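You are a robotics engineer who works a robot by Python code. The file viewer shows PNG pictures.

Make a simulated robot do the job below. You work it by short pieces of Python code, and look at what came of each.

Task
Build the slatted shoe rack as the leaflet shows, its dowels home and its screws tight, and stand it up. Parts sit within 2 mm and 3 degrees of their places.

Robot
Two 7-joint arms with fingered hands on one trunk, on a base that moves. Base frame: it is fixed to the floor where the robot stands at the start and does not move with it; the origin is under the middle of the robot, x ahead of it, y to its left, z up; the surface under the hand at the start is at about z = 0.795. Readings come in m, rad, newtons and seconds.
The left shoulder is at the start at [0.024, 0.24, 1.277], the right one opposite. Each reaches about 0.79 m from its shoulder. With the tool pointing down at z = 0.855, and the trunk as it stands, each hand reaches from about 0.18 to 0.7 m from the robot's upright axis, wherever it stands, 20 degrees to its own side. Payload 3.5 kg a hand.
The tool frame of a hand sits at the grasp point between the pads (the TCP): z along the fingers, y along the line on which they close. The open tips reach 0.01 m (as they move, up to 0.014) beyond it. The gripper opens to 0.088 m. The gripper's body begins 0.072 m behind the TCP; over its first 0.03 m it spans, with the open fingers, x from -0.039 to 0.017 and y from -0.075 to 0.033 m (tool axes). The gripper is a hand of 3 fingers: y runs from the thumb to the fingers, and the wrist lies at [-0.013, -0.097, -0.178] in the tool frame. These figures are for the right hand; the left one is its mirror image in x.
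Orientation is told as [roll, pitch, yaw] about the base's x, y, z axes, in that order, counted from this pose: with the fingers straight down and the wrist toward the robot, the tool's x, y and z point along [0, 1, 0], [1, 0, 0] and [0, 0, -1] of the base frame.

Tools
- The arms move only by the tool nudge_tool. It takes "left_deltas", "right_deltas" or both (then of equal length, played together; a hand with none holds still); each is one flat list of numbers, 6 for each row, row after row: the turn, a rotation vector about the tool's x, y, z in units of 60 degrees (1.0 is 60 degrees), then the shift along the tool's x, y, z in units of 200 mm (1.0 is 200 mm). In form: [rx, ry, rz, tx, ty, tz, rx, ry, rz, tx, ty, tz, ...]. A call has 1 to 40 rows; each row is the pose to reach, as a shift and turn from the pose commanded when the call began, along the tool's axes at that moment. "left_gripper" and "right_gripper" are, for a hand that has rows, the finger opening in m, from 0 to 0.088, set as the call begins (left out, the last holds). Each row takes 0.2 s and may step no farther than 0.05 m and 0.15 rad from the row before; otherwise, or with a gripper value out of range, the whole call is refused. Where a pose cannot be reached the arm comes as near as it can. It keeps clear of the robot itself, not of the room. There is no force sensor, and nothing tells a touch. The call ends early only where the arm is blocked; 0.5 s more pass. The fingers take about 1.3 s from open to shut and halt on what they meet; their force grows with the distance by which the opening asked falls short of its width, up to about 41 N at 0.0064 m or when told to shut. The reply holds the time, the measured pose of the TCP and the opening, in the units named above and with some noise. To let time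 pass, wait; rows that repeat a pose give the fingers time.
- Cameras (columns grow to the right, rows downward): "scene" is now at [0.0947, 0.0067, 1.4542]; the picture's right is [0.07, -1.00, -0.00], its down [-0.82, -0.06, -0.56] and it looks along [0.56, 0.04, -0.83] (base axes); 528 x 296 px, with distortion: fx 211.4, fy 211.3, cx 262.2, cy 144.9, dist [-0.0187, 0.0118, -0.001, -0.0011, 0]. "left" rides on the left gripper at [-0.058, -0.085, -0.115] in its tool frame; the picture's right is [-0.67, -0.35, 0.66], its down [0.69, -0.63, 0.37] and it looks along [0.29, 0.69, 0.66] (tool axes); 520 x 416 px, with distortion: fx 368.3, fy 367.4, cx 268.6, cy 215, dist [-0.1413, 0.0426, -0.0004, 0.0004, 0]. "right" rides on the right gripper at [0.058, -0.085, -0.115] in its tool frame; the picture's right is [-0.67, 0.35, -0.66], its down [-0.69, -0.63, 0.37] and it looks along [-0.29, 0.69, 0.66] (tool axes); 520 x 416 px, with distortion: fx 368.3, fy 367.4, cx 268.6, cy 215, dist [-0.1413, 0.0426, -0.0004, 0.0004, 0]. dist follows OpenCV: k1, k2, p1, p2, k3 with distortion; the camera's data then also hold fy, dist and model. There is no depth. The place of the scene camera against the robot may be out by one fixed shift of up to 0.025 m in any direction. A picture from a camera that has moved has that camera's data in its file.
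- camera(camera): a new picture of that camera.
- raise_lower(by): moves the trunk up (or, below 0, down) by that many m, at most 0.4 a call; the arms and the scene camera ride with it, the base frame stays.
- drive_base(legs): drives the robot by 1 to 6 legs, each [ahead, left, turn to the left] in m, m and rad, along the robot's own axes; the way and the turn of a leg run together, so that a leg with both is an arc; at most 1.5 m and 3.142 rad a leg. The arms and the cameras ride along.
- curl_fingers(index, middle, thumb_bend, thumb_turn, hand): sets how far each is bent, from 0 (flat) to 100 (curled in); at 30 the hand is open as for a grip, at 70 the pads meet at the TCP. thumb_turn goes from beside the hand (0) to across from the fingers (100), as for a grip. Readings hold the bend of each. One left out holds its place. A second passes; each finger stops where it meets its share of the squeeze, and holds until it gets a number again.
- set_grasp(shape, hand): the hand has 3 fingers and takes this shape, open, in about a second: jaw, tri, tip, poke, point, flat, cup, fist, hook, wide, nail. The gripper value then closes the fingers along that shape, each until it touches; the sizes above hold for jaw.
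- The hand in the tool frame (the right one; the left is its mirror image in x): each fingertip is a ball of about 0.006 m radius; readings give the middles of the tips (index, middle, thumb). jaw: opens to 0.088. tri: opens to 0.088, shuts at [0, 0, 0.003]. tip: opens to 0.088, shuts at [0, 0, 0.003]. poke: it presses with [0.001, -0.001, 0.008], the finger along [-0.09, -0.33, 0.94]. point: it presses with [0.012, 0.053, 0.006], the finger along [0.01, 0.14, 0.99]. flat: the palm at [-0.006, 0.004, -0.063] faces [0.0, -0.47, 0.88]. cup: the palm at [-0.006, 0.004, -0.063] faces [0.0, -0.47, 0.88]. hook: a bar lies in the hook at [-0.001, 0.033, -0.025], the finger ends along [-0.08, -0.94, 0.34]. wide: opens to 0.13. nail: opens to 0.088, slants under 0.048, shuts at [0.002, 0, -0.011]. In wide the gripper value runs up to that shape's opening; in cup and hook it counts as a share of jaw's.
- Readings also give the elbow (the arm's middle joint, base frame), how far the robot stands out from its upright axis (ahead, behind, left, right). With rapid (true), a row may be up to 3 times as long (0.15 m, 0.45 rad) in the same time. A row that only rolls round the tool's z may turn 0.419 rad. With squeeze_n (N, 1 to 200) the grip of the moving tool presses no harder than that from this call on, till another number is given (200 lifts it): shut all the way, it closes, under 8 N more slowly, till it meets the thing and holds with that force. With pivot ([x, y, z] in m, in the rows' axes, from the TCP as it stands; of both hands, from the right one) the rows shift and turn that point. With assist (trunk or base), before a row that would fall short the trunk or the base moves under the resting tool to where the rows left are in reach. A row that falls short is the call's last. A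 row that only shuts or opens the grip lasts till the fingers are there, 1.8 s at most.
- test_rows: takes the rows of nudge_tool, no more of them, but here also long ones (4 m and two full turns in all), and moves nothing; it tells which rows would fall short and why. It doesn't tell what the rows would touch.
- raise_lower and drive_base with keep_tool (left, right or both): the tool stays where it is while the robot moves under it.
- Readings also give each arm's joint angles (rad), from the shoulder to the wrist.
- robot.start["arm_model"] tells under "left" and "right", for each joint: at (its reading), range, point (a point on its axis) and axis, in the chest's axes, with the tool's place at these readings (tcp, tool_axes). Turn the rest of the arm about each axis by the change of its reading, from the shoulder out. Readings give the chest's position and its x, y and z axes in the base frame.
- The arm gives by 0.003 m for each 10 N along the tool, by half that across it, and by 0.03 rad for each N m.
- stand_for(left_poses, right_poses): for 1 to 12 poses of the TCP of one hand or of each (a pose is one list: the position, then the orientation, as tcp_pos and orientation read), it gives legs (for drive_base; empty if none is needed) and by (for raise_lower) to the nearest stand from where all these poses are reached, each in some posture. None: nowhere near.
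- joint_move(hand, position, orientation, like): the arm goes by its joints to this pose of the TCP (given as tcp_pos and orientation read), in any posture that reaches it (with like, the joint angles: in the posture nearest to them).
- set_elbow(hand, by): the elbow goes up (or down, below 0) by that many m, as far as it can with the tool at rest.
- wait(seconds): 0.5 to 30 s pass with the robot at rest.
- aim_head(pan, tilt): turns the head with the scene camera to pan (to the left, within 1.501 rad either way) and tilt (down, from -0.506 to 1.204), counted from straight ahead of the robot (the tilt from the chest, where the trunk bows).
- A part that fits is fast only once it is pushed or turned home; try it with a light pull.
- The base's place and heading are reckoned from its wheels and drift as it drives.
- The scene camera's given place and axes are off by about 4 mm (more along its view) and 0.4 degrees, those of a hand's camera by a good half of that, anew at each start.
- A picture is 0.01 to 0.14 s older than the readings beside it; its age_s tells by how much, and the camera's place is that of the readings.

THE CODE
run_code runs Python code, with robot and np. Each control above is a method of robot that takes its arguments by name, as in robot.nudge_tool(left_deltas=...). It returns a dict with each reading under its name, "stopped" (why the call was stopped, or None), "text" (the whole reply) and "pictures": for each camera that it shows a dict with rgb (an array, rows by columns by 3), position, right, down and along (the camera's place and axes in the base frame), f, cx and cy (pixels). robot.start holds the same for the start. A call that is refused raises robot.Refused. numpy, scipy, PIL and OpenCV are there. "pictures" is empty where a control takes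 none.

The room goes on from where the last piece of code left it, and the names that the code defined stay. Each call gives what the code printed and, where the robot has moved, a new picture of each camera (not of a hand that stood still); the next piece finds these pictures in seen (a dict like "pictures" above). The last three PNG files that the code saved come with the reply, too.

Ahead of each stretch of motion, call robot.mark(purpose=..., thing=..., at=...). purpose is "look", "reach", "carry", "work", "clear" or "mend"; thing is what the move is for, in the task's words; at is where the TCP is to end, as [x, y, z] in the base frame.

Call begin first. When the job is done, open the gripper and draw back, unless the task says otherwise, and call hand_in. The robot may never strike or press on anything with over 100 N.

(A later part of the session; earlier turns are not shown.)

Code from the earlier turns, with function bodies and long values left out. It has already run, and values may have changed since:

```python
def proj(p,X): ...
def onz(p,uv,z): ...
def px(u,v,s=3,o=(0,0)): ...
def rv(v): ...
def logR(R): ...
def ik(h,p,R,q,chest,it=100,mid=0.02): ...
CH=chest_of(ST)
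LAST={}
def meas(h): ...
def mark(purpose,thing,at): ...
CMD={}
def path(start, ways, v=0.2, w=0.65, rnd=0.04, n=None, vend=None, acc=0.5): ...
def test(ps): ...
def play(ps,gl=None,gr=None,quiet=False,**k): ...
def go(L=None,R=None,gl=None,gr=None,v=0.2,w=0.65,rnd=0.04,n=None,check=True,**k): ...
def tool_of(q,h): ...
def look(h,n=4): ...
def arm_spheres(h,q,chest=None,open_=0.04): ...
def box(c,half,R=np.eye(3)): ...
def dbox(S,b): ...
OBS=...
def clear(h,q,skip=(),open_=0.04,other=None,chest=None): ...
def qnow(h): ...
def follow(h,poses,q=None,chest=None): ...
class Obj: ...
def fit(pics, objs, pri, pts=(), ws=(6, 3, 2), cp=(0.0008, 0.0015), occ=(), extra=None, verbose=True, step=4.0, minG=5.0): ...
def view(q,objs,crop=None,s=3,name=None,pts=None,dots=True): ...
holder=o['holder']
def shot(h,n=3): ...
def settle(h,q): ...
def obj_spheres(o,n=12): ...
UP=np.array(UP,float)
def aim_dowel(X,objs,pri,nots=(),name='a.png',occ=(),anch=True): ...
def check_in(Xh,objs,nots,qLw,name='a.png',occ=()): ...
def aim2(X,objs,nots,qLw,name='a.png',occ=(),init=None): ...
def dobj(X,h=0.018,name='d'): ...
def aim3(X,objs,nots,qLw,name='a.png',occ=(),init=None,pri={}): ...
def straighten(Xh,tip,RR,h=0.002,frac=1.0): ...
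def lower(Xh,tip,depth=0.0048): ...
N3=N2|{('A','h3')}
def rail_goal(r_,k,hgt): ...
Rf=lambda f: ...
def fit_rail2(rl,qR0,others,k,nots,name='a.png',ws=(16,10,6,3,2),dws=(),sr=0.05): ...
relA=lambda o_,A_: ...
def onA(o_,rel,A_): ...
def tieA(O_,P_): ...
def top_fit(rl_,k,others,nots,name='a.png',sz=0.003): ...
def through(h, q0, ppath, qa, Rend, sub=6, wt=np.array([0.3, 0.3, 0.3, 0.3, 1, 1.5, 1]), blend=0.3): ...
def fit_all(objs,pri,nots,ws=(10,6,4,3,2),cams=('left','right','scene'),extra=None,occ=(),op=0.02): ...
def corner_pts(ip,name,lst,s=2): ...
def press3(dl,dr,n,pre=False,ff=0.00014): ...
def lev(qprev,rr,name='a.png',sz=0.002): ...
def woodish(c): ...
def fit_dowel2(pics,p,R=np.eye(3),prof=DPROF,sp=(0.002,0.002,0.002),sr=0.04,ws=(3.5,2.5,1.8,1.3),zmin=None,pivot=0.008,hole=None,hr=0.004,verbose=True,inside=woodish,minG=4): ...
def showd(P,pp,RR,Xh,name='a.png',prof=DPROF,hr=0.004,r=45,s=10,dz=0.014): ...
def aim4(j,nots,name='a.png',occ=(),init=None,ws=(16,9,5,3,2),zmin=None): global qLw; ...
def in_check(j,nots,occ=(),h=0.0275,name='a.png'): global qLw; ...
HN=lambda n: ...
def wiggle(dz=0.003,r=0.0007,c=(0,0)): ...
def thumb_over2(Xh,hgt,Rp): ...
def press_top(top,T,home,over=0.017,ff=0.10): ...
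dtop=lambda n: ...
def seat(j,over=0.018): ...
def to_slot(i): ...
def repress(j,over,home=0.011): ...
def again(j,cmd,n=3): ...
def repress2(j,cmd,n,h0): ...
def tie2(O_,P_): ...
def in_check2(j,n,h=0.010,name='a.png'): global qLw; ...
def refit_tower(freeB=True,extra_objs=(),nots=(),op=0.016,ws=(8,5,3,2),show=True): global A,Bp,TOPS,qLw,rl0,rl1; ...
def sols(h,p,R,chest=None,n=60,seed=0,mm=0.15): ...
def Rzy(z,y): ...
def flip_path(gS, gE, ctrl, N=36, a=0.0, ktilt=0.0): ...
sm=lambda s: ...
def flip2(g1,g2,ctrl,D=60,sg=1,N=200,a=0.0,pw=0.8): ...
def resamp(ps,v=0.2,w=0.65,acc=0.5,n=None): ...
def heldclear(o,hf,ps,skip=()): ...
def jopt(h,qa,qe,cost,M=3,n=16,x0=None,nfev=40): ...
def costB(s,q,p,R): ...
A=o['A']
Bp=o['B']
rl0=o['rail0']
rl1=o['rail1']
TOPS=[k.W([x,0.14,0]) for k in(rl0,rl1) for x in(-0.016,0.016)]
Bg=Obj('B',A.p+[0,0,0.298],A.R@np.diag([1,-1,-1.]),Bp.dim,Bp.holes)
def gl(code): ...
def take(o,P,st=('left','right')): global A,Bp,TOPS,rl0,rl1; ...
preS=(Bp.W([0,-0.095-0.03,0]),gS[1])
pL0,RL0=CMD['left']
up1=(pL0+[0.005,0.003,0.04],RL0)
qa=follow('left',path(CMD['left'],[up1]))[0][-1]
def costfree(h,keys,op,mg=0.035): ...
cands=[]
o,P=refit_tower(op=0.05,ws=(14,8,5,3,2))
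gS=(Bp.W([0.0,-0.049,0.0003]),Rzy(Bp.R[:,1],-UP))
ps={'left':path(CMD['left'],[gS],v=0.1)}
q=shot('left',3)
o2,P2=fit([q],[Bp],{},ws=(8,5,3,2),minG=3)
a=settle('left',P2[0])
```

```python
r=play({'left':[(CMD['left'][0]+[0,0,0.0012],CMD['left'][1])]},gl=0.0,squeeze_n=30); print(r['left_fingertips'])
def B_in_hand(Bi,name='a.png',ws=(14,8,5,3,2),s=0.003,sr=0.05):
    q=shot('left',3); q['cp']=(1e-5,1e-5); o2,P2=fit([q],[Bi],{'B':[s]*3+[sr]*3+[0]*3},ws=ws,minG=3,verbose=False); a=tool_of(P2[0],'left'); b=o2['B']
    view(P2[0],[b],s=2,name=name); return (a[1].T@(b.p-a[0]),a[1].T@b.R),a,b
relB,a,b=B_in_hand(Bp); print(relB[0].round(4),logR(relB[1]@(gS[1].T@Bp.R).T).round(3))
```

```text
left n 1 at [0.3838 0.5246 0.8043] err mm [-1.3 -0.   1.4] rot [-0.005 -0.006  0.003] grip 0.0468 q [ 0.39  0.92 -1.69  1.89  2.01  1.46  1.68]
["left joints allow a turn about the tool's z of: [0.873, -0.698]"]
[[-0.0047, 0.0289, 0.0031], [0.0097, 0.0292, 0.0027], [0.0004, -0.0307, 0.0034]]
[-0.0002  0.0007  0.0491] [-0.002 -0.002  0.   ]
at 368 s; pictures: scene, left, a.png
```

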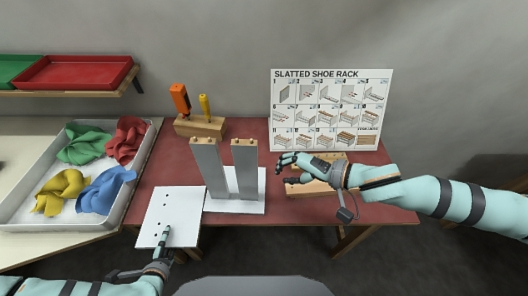

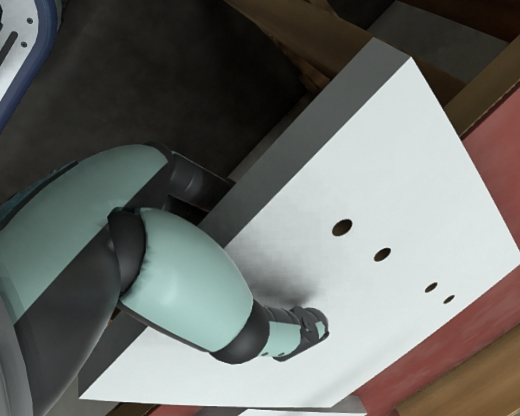

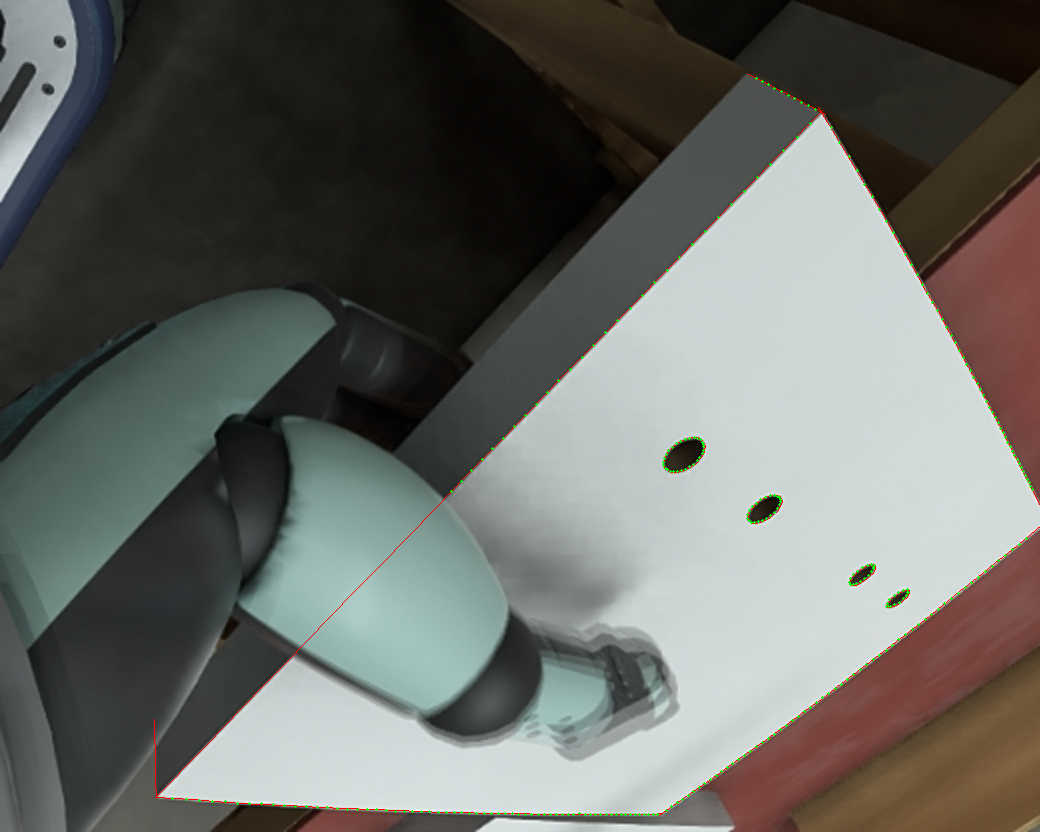

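```python
r=play({'left':[CMD['left']]},gl=0.0,squeeze_n=30); print(r['left_fingertips'])
relB,a,b=B_in_hand(Bp); print(relB[0].round(4),logR(relB[1]@(gS[1].T@Bp.R).T).round(3))
```

```text
left n 1 at [0.3838 0.5248 0.8042] err mm [-1.2  0.2  1.3] rot [-0.004 -0.004  0.001] grip 0.0124 q [ 0.39  0.92 -1.69  1.89  2.01  1.46  1.68]
["left joints allow a turn about the tool's z of: [0.873, -0.698]"]
[[-0.005, 0.0115, 0.0025], [0.0092, 0.0131, 0.0022], [-0.0008, -0.0112, 0.0015]]
[-0.0004  0.0004  0.0488] [-0.001  0.002  0.   ]
at 369 s; pictures: scene, left, a.png
```

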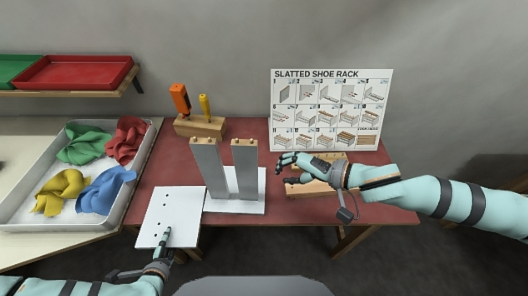

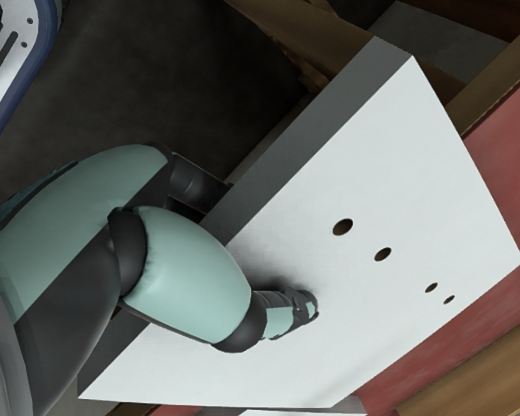

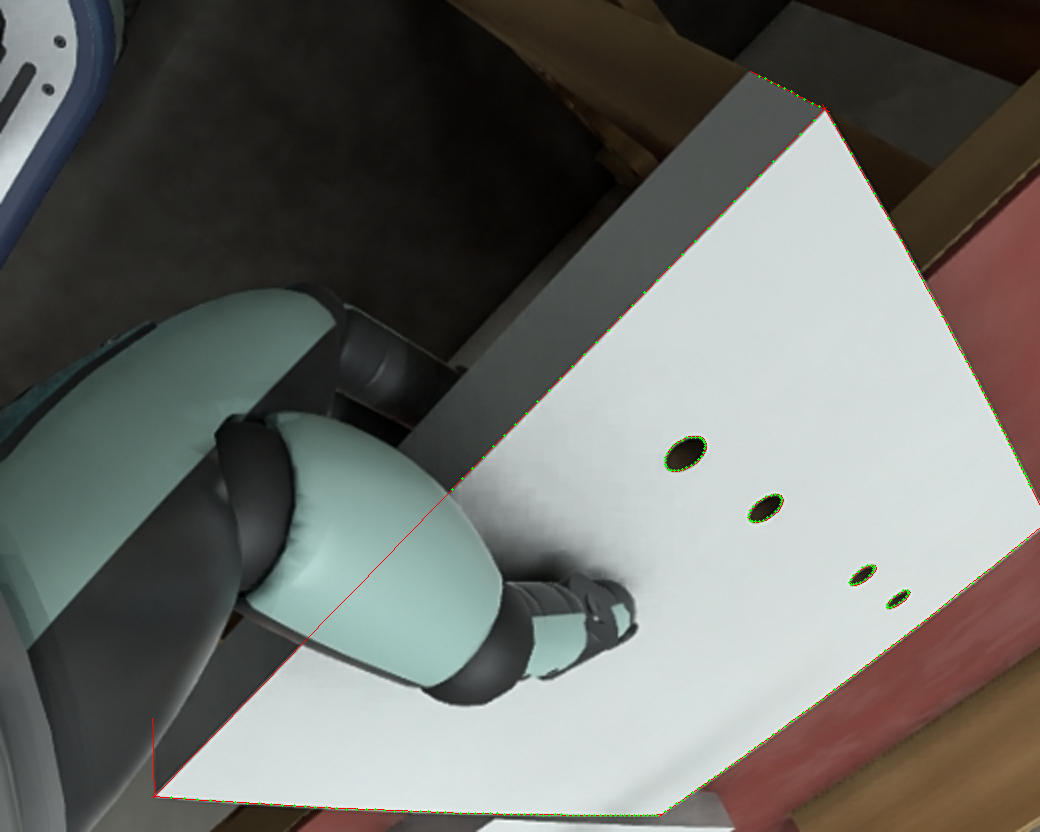

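```python
relB0=relB; g1=(CMD['left'][0]+[0.003,0.012,0.045],CMD['left'][1])
mark('carry','second side',Bg.W([0,-0.049,0])); go(L=[(CMD['left'][0]+[0,0.005,0.012],g1[1]),g1],v=0.08,rnd=0.01)
def B_from(rel,pose): 
    b=Bp.copy(); b.p=pose[0]+pose[1]@rel[0]; b.R=pose[1]@rel[1]; return b
relB,a,b=B_in_hand(B_from(relB0,meas('left')),ws=(24,14,8,5,3,2)); print(relB[0].round(4),logR(relB[1]@relB0[1].T).round(3),LAST['left_fingertips'])
```

```text
left n 6 at [0.3856 0.5381 0.8503] err mm [-2.4  1.4  2.4] rot [-0.004  0.001  0.003] grip 0.0105 q [ 0.43  1.04 -1.69  2.08  2.04  1.5   1.61]
["left joints allow a turn about the tool's z of: [1.396, -0.873]"]
[-0.0005  0.0046  0.0488] [-0.089  0.    -0.026] [[-0.005, 0.0115, 0.0025], [0.0092, 0.012, 0.0029], [-0.0008, -0.0112, 0.0015]]
at 370 s; pictures: scene, left, a.png
```

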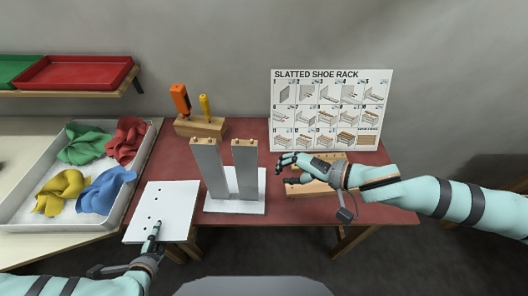

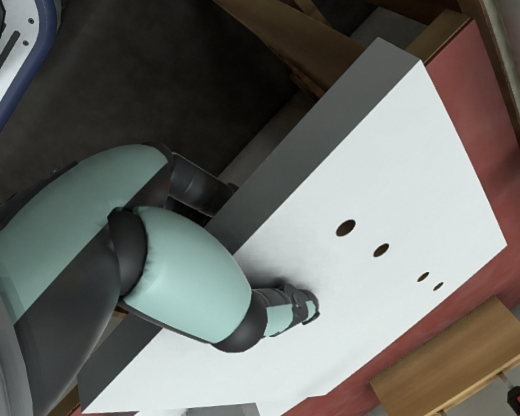

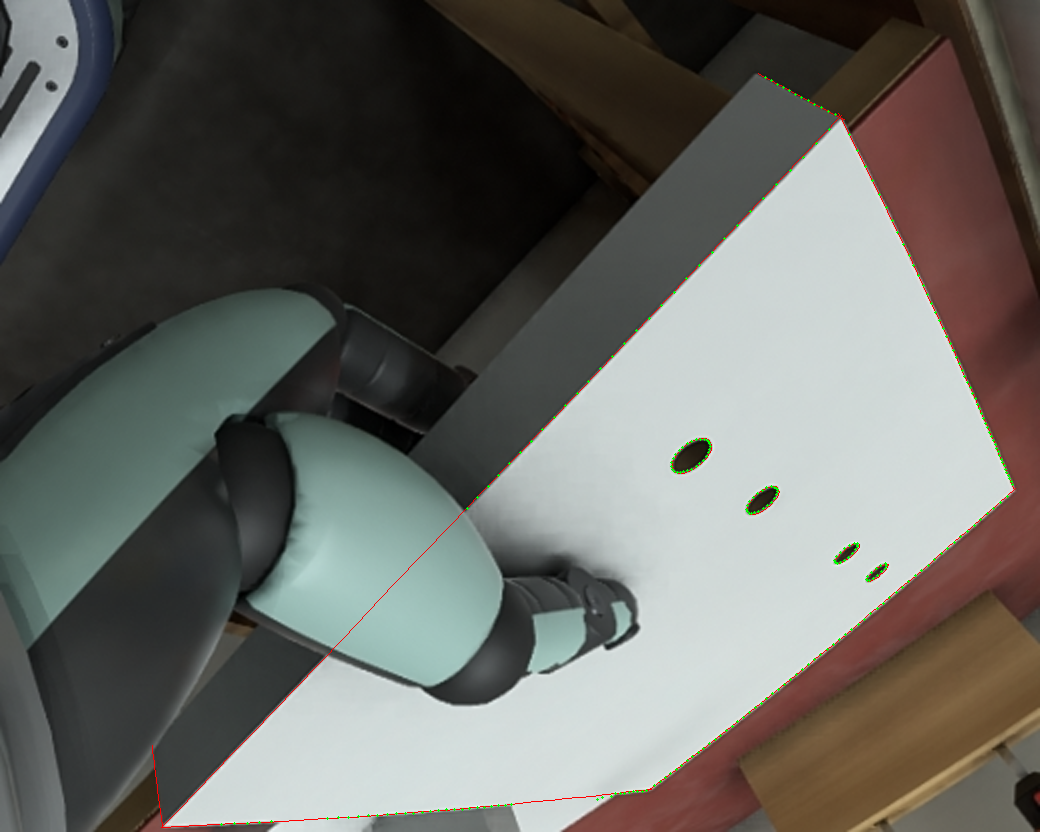

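```python
Bg=Obj('B',A.p+[0,0,0.298],A.R@np.diag([1,-1,-1.]),Bp.dim,Bp.holes)
relE=(np.array([-0.0005,-0.0035,0.0488]),rv([0.075,0,0])@relB0[1])
def hand_for(b,rel): R=b.R@rel[1].T; return b.p-R@rel[0],R
Bh=Bg.copy(); Bh.p=Bg.p+[0,0.0,0.03]; gH=hand_for(Bh,relE); g2=(gH[0]+[0,0.025,0.035],gH[1])
Bnow=B_from(relB,CMD['left']); BS_loc=(obj_spheres(Bnow,n=7)[:,:3]-CMD['left'][0])@CMD['left'][1]
def costB(s,q,p,R):
    S=np.c_[p+BS_loc@R.T,np.full(len(BS_loc),0.012)]; w=min(1,4*min(s,1-s)+0.6)
    return np.r_[[max(0,0.055*w-dbox(S,OBS[k]).min())*60 for k in('table','rail0','tray','E','Y','A','shelf')],R[2,0]*1.0,R[2,0]**3*3,max(0,p[0]-0.56)*8]
qa=follow('left',[CMD['left']])[0][-1]; cands=[]
for qg in([0.95,0.83,-1.45,1.22,0.04,1.86,0.18],[1.19,0.81,-1.91,1.22,0.21,2.11,-0.11]):
    qe=ik('left',*g2,np.array(qg),CH)[0]
    fp,Qf,s=jopt('left',qa,qe,costB,nfev=20); fp[0]=CMD['left']
    ps=resamp(fp+path(g2,[gH],n=10,acc=0.01),w=0.62,v=0.17,acc=0.7); Q,E=follow('left',ps); hc=heldclear(Bnow,CMD['left'],ps,('B',)); cands.append(ps)
    print(s.cost,len(ps),E.max(),Q[-1].round(2))
ps=cands[0]; Q,E=follow('left',ps); hc=heldclear(Bnow,CMD['left'],ps,('B',))
for (p,R),q,e,c in list(zip(ps,Q,E,hc)): print(p.round(3),R[:,2].round(2),round(R[2,0],2),q.round(2),c,clear('left',q,open_=0.012,skip=('B',)))
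```

```text
5.264446222152125 32 0.00011975393289492086 [ 0.9   0.84 -1.31  1.26  0.03  1.83  0.26]
7.5411848903354155 37 0.00012156715384297412 [ 1.13  0.85 -1.74  1.26  0.21  2.05 -0.02]
[0.392 0.538 0.851] [1.   0.01 0.01] -0.01 [ 0.44  1.03 -1.68  2.06  2.05  1.5   1.61] (28, 'A') (0.036, 'table')
[0.403 0.54  0.86 ] [1.   0.02 0.05] -0.02 [ 0.45  1.03 -1.67  2.06  2.04  1.53  1.58] (36, 'ra') (0.034, 'table')
[0.421 0.545 0.876] [0.99 0.04 0.1 ] -0.05 [ 0.47  1.03 -1.64  2.06  2.02  1.58  1.54] (39, 'tr') (0.041, 'table')
[0.443 0.55  0.898] [0.98 0.06 0.18] -0.09 [ 0.5   1.03 -1.61  2.05  1.99  1.64  1.48] (46, 'tr') (0.054, 'table')
[0.465 0.556 0.924] [0.96 0.09 0.26] -0.12 [ 0.52  1.03 -1.57  2.05  1.95  1.71  1.42] (51, 'ra') (0.072, 'table')
[0.486 0.56  0.95 ] [0.93 0.11 0.35] -0.15 [ 0.55  1.03 -1.53  2.04  1.91  1.78  1.35] (53, 'ra') (0.088, 'trunk')
[0.505 0.563 0.978] [0.89 0.13 0.43] -0.17 [ 0.57  1.01 -1.48  2.03  1.86  1.85  1.28] (53, 'ra') (0.088, 'trunk')
[0.522 0.563 1.008] [0.84 0.15 0.51] -0.18 [ 0.6   0.99 -1.44  2.01  1.79  1.93  1.2 ] (55, 'ra') (0.086, 'trunk')
[0.537 0.56  1.038] [0.78 0.16 0.6 ] -0.19 [ 0.62  0.96 -1.39  1.98  1.71  2.    1.12] (60, 'ra') (0.078, 'rail0')
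[0.55  0.553 1.067] [0.71 0.16 0.69] -0.19 [ 0.65  0.92 -1.35  1.93  1.6   2.06  1.03] (66, 'ra') (0.058, 'rail0')
[0.56  0.544 1.093] [0.63 0.13 0.77] -0.2 [ 0.67  0.87 -1.31  1.88  1.49  2.1   0.95] (72, 'ra') (0.04, 'rail0')
[0.566 0.532 1.117] [0.54 0.09 0.83] -0.22 [ 0.68  0.83 -1.28  1.82  1.38  2.12  0.88] (78, 'ra') (0.025, 'rail0')
[0.57  0.521 1.137] [0.47 0.03 0.88] -0.24 [ 0.7   0.79 -1.26  1.77  1.28  2.13  0.82] (83, 'ra') (0.014, 'rail0')
[0.572 0.509 1.156] [ 0.39 -0.04  0.92] -0.27 [ 0.72  0.77 -1.25  1.72  1.19  2.12  0.77] (86, 'ra') (0.0, 'rail0')
[0.572 0.498 1.173] [ 0.32 -0.12  0.94] -0.3 [ 0.74  0.75 -1.23  1.67  1.1   2.1   0.73] (91, 'ra') (-0.01, 'rail0')
[0.572 0.487 1.187] [ 0.26 -0.2   0.95] -0.32 [ 0.76  0.74 -1.23  1.63  1.02  2.08  0.69] (96, 'ra') (-0.016, 'rail0')
[0.571 0.477 1.2  ] [ 0.2  -0.29  0.94] -0.34 [ 0.78  0.74 -1.22  1.59  0.95  2.06  0.65] (101, 'ra') (-0.017, 'rail0')
[0.569 0.467 1.21 ] [ 0.14 -0.37  0.92] -0.36 [ 0.79  0.74 -1.22  1.55  0.88  2.04  0.62] (106, 'ra') (-0.012, 'rail0')
[0.567 0.457 1.219] [ 0.1  -0.46  0.88] -0.36 [ 0.81  0.74 -1.22  1.52  0.81  2.01  0.58] (111, 'ra') (-0.005, 'rail0')
[0.564 0.448 1.225] [ 0.06 -0.54  0.84] -0.36 [ 0.83  0.75 -1.22  1.49  0.74  1.99  0.55] (114, 'ra') (0.004, 'rail0')
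[0.561 0.44  1.229] [ 0.02 -0.62  0.78] -0.35 [ 0.85  0.77 -1.22  1.46  0.67  1.96  0.52] (117, 'ra') (0.015, 'rail0')
[0.558 0.432 1.231] [-0.01 -0.7   0.72] -0.33 [ 0.86  0.78 -1.23  1.44  0.61  1.94  0.5 ] (118, 'ra') (0.027, 'rail0')
[0.555 0.425 1.23 ] [-0.03 -0.76  0.64] -0.3 [ 0.88  0.8  -1.23  1.42  0.54  1.91  0.47] (117, 'ra') (0.039, 'rail0')
[0.551 0.419 1.226] [-0.04 -0.83  0.56] -0.27 [ 0.89  0.82 -1.24  1.4   0.47  1.89  0.44] (114, 'ra') (0.048, 'rail0')
[0.547 0.415 1.22 ] [-0.05 -0.88  0.47] -0.22 [ 0.9   0.84 -1.25  1.39  0.4   1.87  0.42] (108, 'ra') (0.052, 'rail0')
[0.542 0.412 1.21 ] [-0.06 -0.92  0.38] -0.17 [ 0.91  0.87 -1.26  1.38  0.32  1.85  0.39] (100, 'ra') (0.059, 'rail0')
[0.536 0.41  1.198] [-0.06 -0.96  0.28] -0.12 [ 0.91  0.89 -1.27  1.37  0.24  1.83  0.36] (90, 'ra') (0.058, 'rail0')
[0.531 0.411 1.183] [-0.06 -0.98  0.18] -0.06 [ 0.92  0.92 -1.29  1.36  0.16  1.82  0.33] (78, 'ra') (0.056, 'rail0')
[0.525 0.413 1.166] [-0.05 -1.    0.08] -0.0 [ 0.92  0.95 -1.3   1.35  0.08  1.8   0.3 ] (63, 'ra') (0.053, 'rail0')
[0.525 0.399 1.147] [-0.05 -1.    0.07] -0.0 [ 0.91  0.89 -1.31  1.3   0.06  1.81  0.28] (41, 'ra') (0.033, 'rail0')
[0.525 0.391 1.135] [-0.05 -1.    0.07] -0.0 [ 0.9   0.85 -1.31  1.27  0.04  1.82  0.26] (29, 'ra') (0.023, 'rail0')
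[0.525 0.388 1.131] [-0.05 -1.    0.07] -0.0 [ 0.9   0.84 -1.31  1.26  0.03  1.83  0.26] (24, 'ra') (0.02, 'rail0')
at 370 s; pictures: none, as the robot has not moved
```

```python
def costB2(s,q,p,R):
    S=arm_spheres('left',q,None,0.012); w=min(1,4*min(s,1-s)+0.6)
    return np.r_[costB(s,q,p,R),[max(0,0.055*w-dbox(S,OBS[k]).min())*100 for k in('rail0','rail1','table')]]
qe=ik('left',*g2,np.array([0.95,0.83,-1.45,1.22,0.04,1.86,0.18]),CH)[0]
fp,Qf,s=jopt('left',qa,qe,costB2,nfev=25); fp[0]=CMD['left']
ps=resamp(fp+path(g2,[gH],n=10,acc=0.01),w=0.62,v=0.17,acc=0.7); Q,E=follow('left',ps); hc=heldclear(Bnow,CMD['left'],ps,('B',)); print(s.cost,len(ps),E.max())
for (p,R),q,e,c in list(zip(ps,Q,E,hc)): print(p.round(3),R[:,2].round(2),round(R[2,0],2),q.round(2),c,clear('left',q,open_=0.012,skip=('B',),other=arm_spheres('right',qnow('right'),open_=0.016)))
print(test({'left':ps}).split('\n')[0]); psB=ps
```

```text
5.362888446960044 32 0.00011933029232895913
[0.392 0.537 0.851] [1.   0.01 0.01] -0.01 [ 0.44  1.03 -1.68  2.06  2.05  1.5   1.61] (28, 'A') (0.036, 'table')
[0.403 0.54  0.86 ] [1.   0.02 0.04] -0.02 [ 0.45  1.03 -1.67  2.06  2.04  1.53  1.58] (36, 'ra') (0.034, 'table')
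[0.421 0.544 0.876] [0.99 0.04 0.1 ] -0.05 [ 0.47  1.03 -1.64  2.06  2.02  1.58  1.54] (40, 'ra') (0.041, 'table')
[0.443 0.549 0.898] [0.98 0.06 0.18] -0.09 [ 0.5   1.03 -1.61  2.06  1.99  1.64  1.48] (46, 'ra') (0.055, 'table')
[0.465 0.555 0.923] [0.96 0.09 0.26] -0.12 [ 0.52  1.03 -1.57  2.05  1.96  1.71  1.42] (51, 'ra') (0.073, 'table')
[0.486 0.561 0.95 ] [0.93 0.11 0.34] -0.15 [ 0.55  1.03 -1.53  2.05  1.92  1.77  1.36] (54, 'ra') (0.089, 'trunk')
[0.504 0.568 0.977] [0.9  0.14 0.42] -0.17 [ 0.57  1.03 -1.49  2.03  1.87  1.84  1.29] (59, 'ra') (0.088, 'trunk')
[0.52  0.575 1.006] [0.85 0.16 0.51] -0.19 [ 0.6   1.02 -1.44  2.02  1.81  1.92  1.22] (67, 'ra') (0.088, 'trunk')
[0.534 0.583 1.036] [0.79 0.17 0.6 ] -0.2 [ 0.62  1.01 -1.4   1.98  1.73  1.99  1.15] (80, 'ra') (0.087, 'trunk')
[0.546 0.589 1.063] [0.71 0.17 0.68] -0.21 [ 0.63  1.   -1.36  1.94  1.64  2.05  1.09] (95, 'ra') (0.086, 'trunk')
[0.554 0.593 1.088] [0.64 0.15 0.76] -0.23 [ 0.65  0.99 -1.33  1.9   1.54  2.09  1.02] (108, 'ra') (0.078, 'rail0')
[0.56  0.594 1.111] [0.56 0.11 0.82] -0.24 [ 0.66  0.97 -1.3   1.85  1.45  2.12  0.97] (119, 'ra') (0.068, 'rail0')
[0.565 0.592 1.132] [0.48 0.05 0.87] -0.26 [ 0.67  0.96 -1.27  1.79  1.35  2.13  0.92] (127, 'ra') (0.061, 'rail0')
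[0.568 0.586 1.151] [ 0.41 -0.02  0.91] -0.29 [ 0.68  0.94 -1.25  1.74  1.25  2.13  0.87] (133, 'ra') (0.057, 'rail0')
[0.57  0.578 1.168] [ 0.35 -0.1   0.93] -0.31 [ 0.7   0.93 -1.24  1.69  1.17  2.13  0.82] (138, 'ra') (0.054, 'rail0')
[0.571 0.568 1.184] [ 0.29 -0.19  0.94] -0.33 [ 0.72  0.92 -1.22  1.65  1.08  2.11  0.78] (142, 'ra') (0.054, 'rail0')
[0.572 0.556 1.198] [ 0.23 -0.27  0.93] -0.35 [ 0.74  0.91 -1.21  1.6   1.    2.1   0.73] (146, 'ra') (0.056, 'rail0')
[0.572 0.543 1.21 ] [ 0.18 -0.36  0.91] -0.37 [ 0.76  0.9  -1.21  1.57  0.92  2.07  0.69] (149, 'ra') (0.059, 'rail0')
[0.571 0.529 1.22 ] [ 0.14 -0.45  0.88] -0.37 [ 0.78  0.89 -1.2   1.53  0.85  2.05  0.65] (151, 'ra') (0.062, 'rail0')
[0.569 0.514 1.228] [ 0.1  -0.54  0.84] -0.37 [ 0.8   0.89 -1.2   1.5   0.78  2.02  0.61] (151, 'ra') (0.066, 'rail0')
[0.567 0.499 1.234] [ 0.06 -0.62  0.78] -0.36 [ 0.82  0.88 -1.2   1.47  0.7   1.99  0.57] (150, 'ra') (0.07, 'rail0')
[0.565 0.484 1.237] [ 0.04 -0.69  0.72] -0.34 [ 0.84  0.88 -1.2   1.45  0.63  1.96  0.53] (147, 'ra') (0.075, 'rail0')
[0.561 0.469 1.236] [ 0.01 -0.76  0.65] -0.31 [ 0.85  0.89 -1.2   1.42  0.56  1.94  0.5 ] (142, 'ra') (0.078, 'trunk')
[0.557 0.456 1.233] [-0.   -0.82  0.57] -0.27 [ 0.87  0.89 -1.21  1.41  0.48  1.91  0.46] (135, 'ra') (0.078, 'trunk')
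[0.552 0.443 1.226] [-0.02 -0.88  0.48] -0.22 [ 0.88  0.9  -1.22  1.39  0.41  1.88  0.43] (125, 'ra') (0.077, 'rail0')
[0.546 0.432 1.216] [-0.03 -0.92  0.38] -0.17 [ 0.89  0.91 -1.23  1.38  0.33  1.86  0.4 ] (113, 'ra') (0.077, 'rail0')
[0.539 0.424 1.202] [-0.04 -0.96  0.28] -0.12 [ 0.9   0.92 -1.25  1.37  0.25  1.83  0.37] (99, 'ra') (0.07, 'rail0')
[0.532 0.417 1.185] [-0.05 -0.98  0.18] -0.06 [ 0.91  0.93 -1.27  1.36  0.16  1.81  0.34] (81, 'ra') (0.062, 'rail0')
[0.525 0.413 1.166] [-0.05 -1.    0.07] -0.0 [ 0.91  0.95 -1.29  1.35  0.08  1.8   0.31] (63, 'ra') (0.053, 'rail0')
[0.525 0.399 1.147] [-0.05 -1.    0.07] -0.0 [ 0.9   0.89 -1.29  1.3   0.05  1.81  0.29] (41, 'ra') (0.033, 'rail0')
[0.525 0.391 1.135] [-0.05 -1.    0.07] -0.0 [ 0.89  0.85 -1.3   1.27  0.03  1.82  0.27] (29, 'ra') (0.023, 'rail0')
[0.525 0.388 1.131] [-0.05 -1.    0.07] -0.0 [ 0.89  0.84 -1.3   1.26  0.03  1.82  0.27] (24, 'ra') (0.02, 'rail0')
every row is in reach
at 370 s; pictures: scene
```

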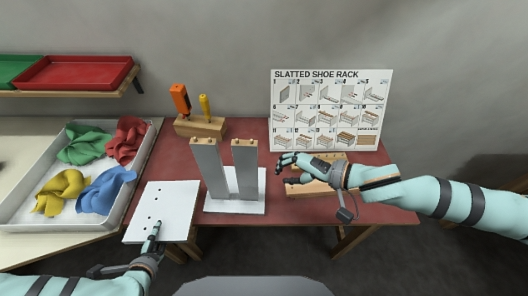

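```python
mark('carry','second side',hand_for(Bg,relE)[0]); play({'left':psB}); print(LAST['left_fingertips'])
relB,a,b=B_in_hand(B_from(relE,meas('left')),ws=(30,18,10,5,3,2)); print(relB[0].round(4),logR(relB[1]@relB0[1].T).round(3))
```

```text
left n 32 at [0.5216 0.3897 1.1329] err mm [-3.2  1.6  1.7] rot [ 0.002 -0.002 -0.003] grip 0.0092 q [ 0.87  0.86 -1.28  1.3   0.02  1.79  0.28]
["left joints allow a turn about the tool's z of: [4.712, -2.618]"]
[[-0.005, 0.0129, 0.0043], [0.0096, 0.0141, 0.0036], [0.0006, -0.0112, 0.0015]]
[ 0.0072 -0.0075  0.0477] [ 0.175  0.149 -0.021]
at 377 s; pictures: scene, left, a.png
```

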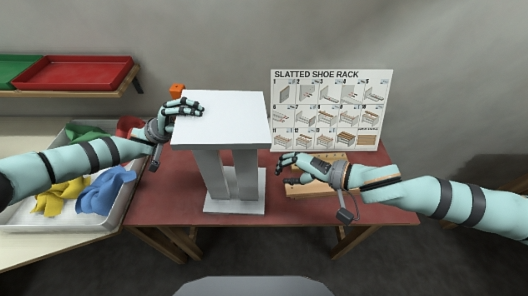

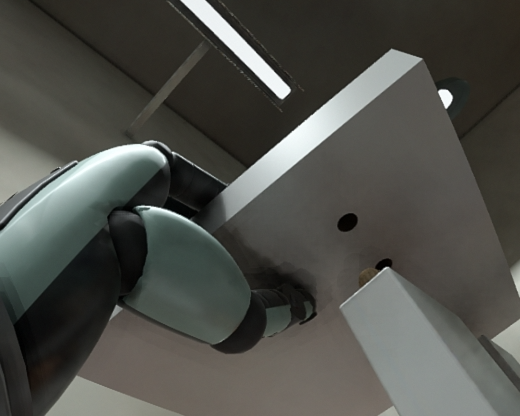

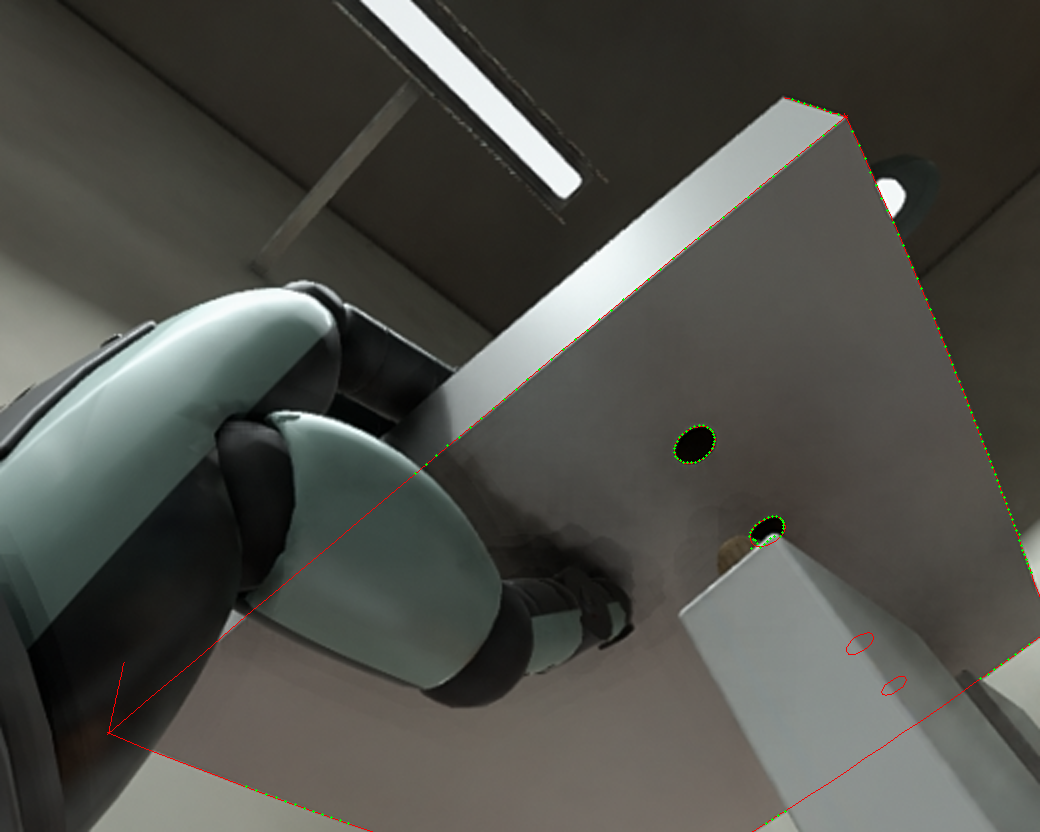

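```python
def goalB():
    m=np.mean(TOPS,axis=0); d=(TOPS[2]+TOPS[3]-TOPS[0]-TOPS[1]); d/=np.linalg.norm(d); zu=rl0.R[:,1]+rl1.R[:,1]; zu-=d*(zu@d); zu/=np.linalg.norm(zu)
    R=np.array([np.cross(d,-zu),d,-zu]).T; b=Bp.copy(); b.R=R; b.p=m-R@np.array([np.mean([h_[0][0] for h_ in Bp.holes[:4]]),0,0.009]); return b
def seeB(Bi,ws=(10,6,4,3,2),cams=('left','right','scene'),nots=(),show=True,opL=0.012,sB=0.003):
    qs=[]
    for c in cams:
        if c=='scene':
            q=look('scene',3); q['cam']='scene'; q['cp']=(0.008,0.01); q['S']=np.concatenate([arm_spheres(h_,qnow(h_),open_=0.016) for h_ in('left','right')])
        else: q=shot(c,3); q['cp']=(0.003,0.005)
        q['not']=N3|HN(4)|set(nots)|{('A','h%d'%i) for i in range(4)}; qs.append(q)
    o,P=fit(qs,[A,rl0,rl1,Bi],{'B':[sB]*3+[0.03]*3+[0]*3},ws=ws,minG=2.5,occ=dtop(4)+[holder],verbose=False); b=o['B']
    for j in range(4):
        k=min(range(4),key=lambda i:np.linalg.norm(b.hole(i)-TOPS[j])); print(' hole-dowel',j,((b.hole(k)-TOPS[j])*1e3).round(1),end='')
    g=goalB(); print('\n rot from goal mrad',(logR(b.R@g.R.T)*1e3).round(1))
    if show:
        for q,n_ in zip(P,'abc'):
            if q['cam']=='right': view(q,list(o.values())+dtop(4),crop=(120,0,420,200),s=5,name=n_+'.png')
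            else: view(q,o,s=2 if q['cam']!='scene' else 3,name=n_+'.png')
    return b,P
print(Bp.holes)
b,P=seeB(b,ws=(16,10,6,4,3,2),sB=0.005)
```

```text
[([-0.036, 0.062, 0], [0, 0, 1], 0.004), ([-0.036, 0.03, 0], [0, 0, 1], 0.004), ([-0.036, -0.03, 0], [0, 0, 1], 0.004), ([-0.036, -0.062, 0], [0, 0, 1], 0.004)]
 hole-dowel 0 [-4.1 -3.6 33.8] hole-dowel 1 [ 0.5 -3.3 30.6] hole-dowel 2 [ 9.2 -3.  24.6] hole-dowel 3 [13.8 -2.7 21.4]
 rot from goal mrad [ 99.7  18.6 145.6]
at 377 s; pictures: a.png, b.png, c.png
```

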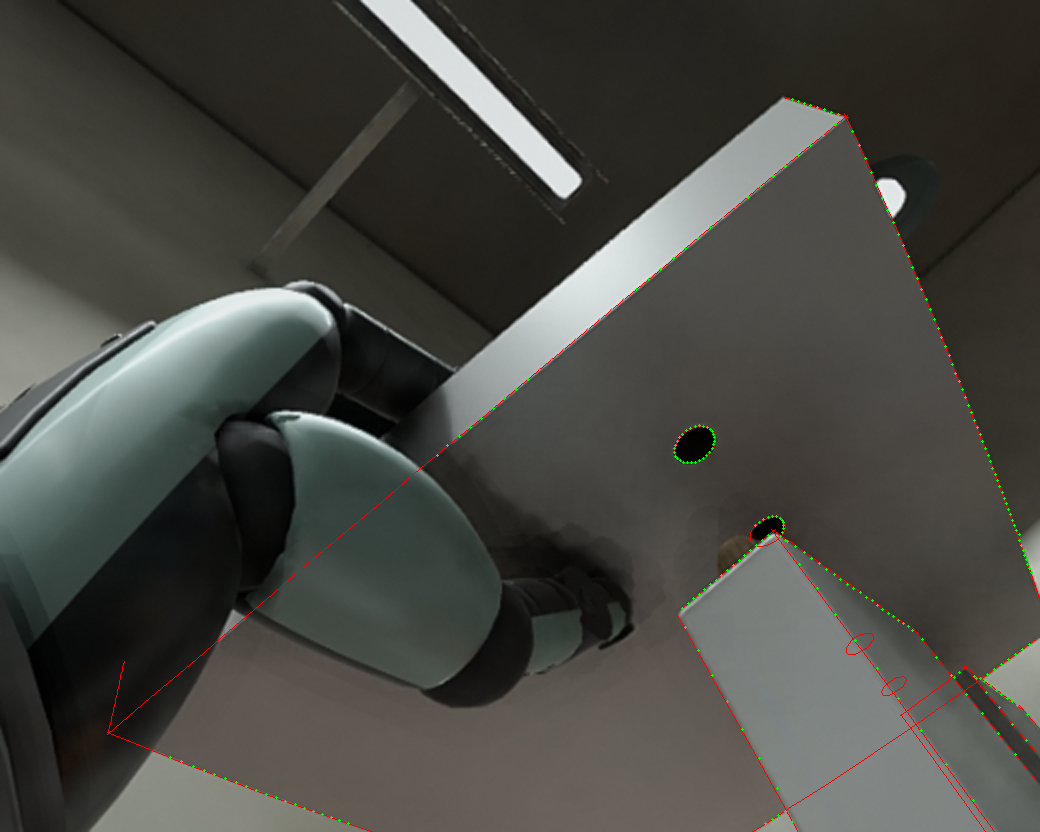

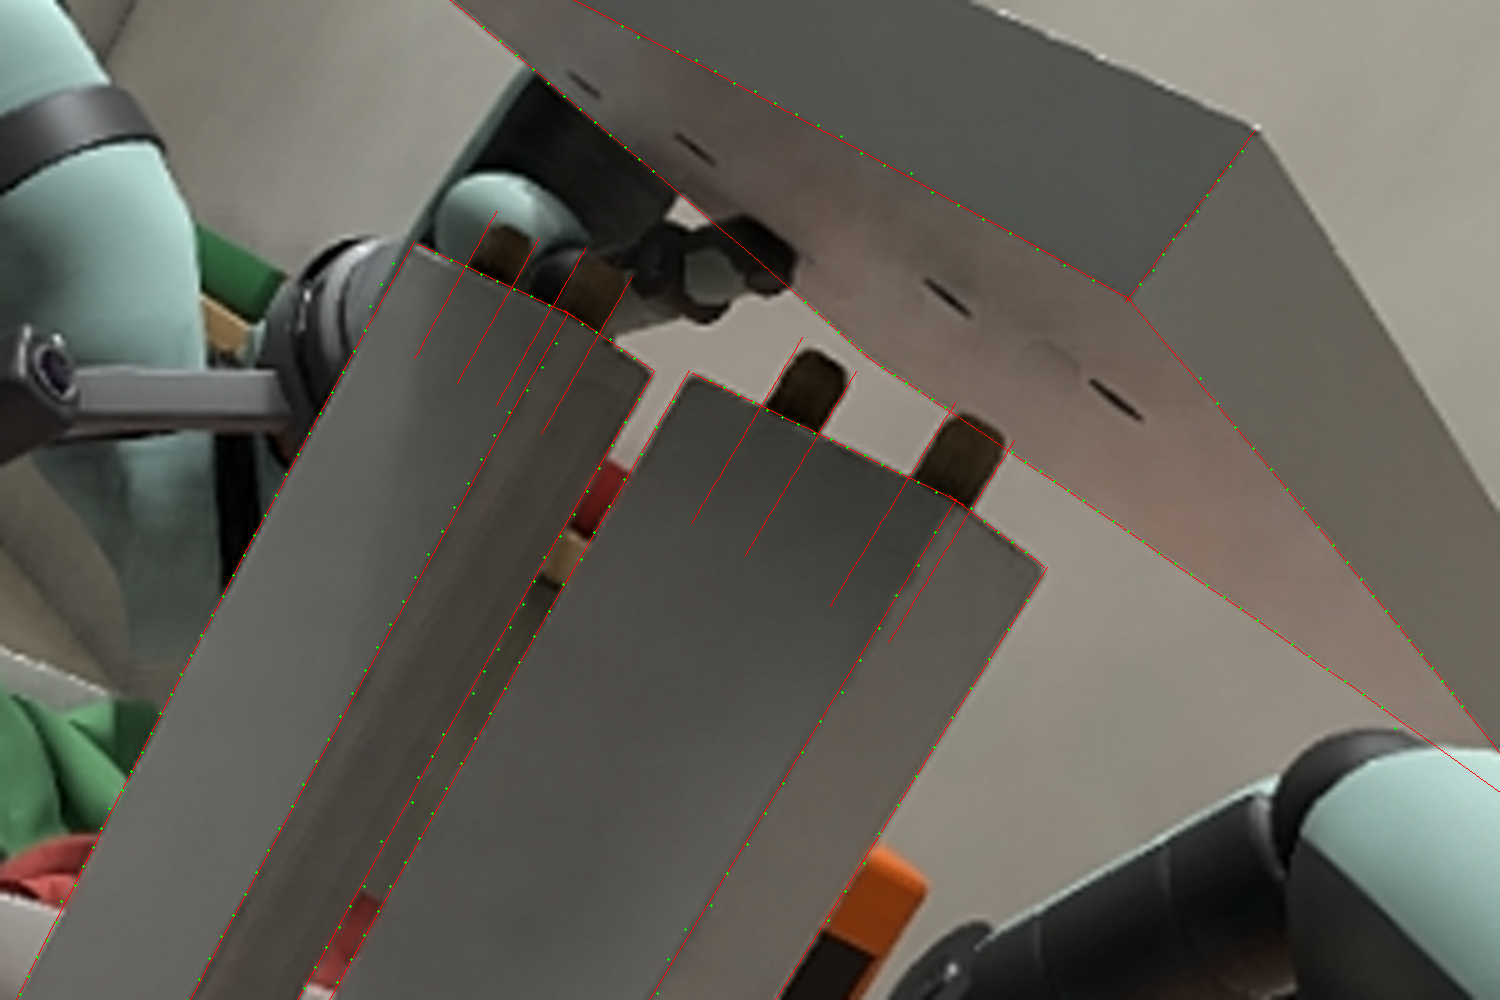

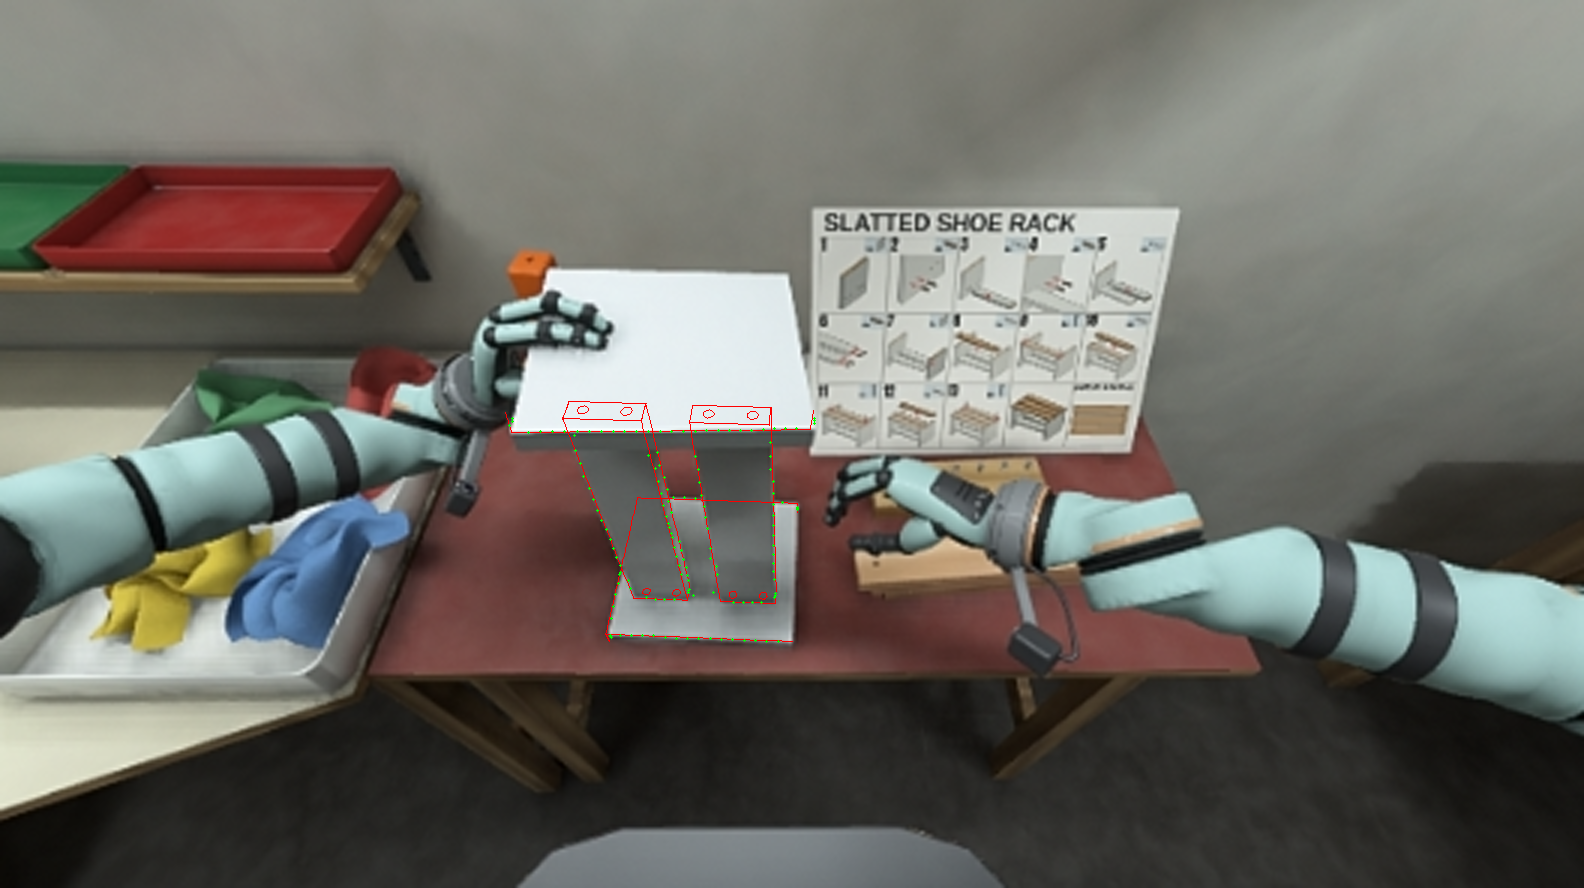

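```python
print(Bp.skip,A.skip); Bp.skip=set(); b.skip=set()
b,P=seeB(b,cams=('left','right'),ws=(8,5,3,2))
print((proj(P[1],[b.hole(i) for i in range(4)])-[120,0]+0.5)*5)
a=settle('left',P[0]); relB=(a[1].T@(b.p-a[0]),a[1].T@b.R); print(relB[0],logR(relB[1]@relB0[1].T))
```

```text
{'-0-', '0+-', '+0-', '0--'} {'-0-', '0+-', '+0-', '0--'}
 hole-dowel 0 [-7.9 -4.6 34.1] hole-dowel 1 [-2.9 -4.3 30.9] hole-dowel 2 [ 6.6 -3.8 24.9] hole-dowel 3 [11.6 -3.5 21.6]
 rot from goal mrad [100.3  17.1 159. ]
[[1111.2074  395.4505]
 [ 939.9504  290.329 ]
 [ 682.2126  137.3949]
 [ 571.3001   73.4108]]
left true-cmd mm [-5.5  0.5  0.9] mrad [1.5 1.6 9.8]
[ 0.0073 -0.0074  0.0473] [ 0.1711  0.147  -0.0158]
at 377 s; pictures: a.png, b.png
```

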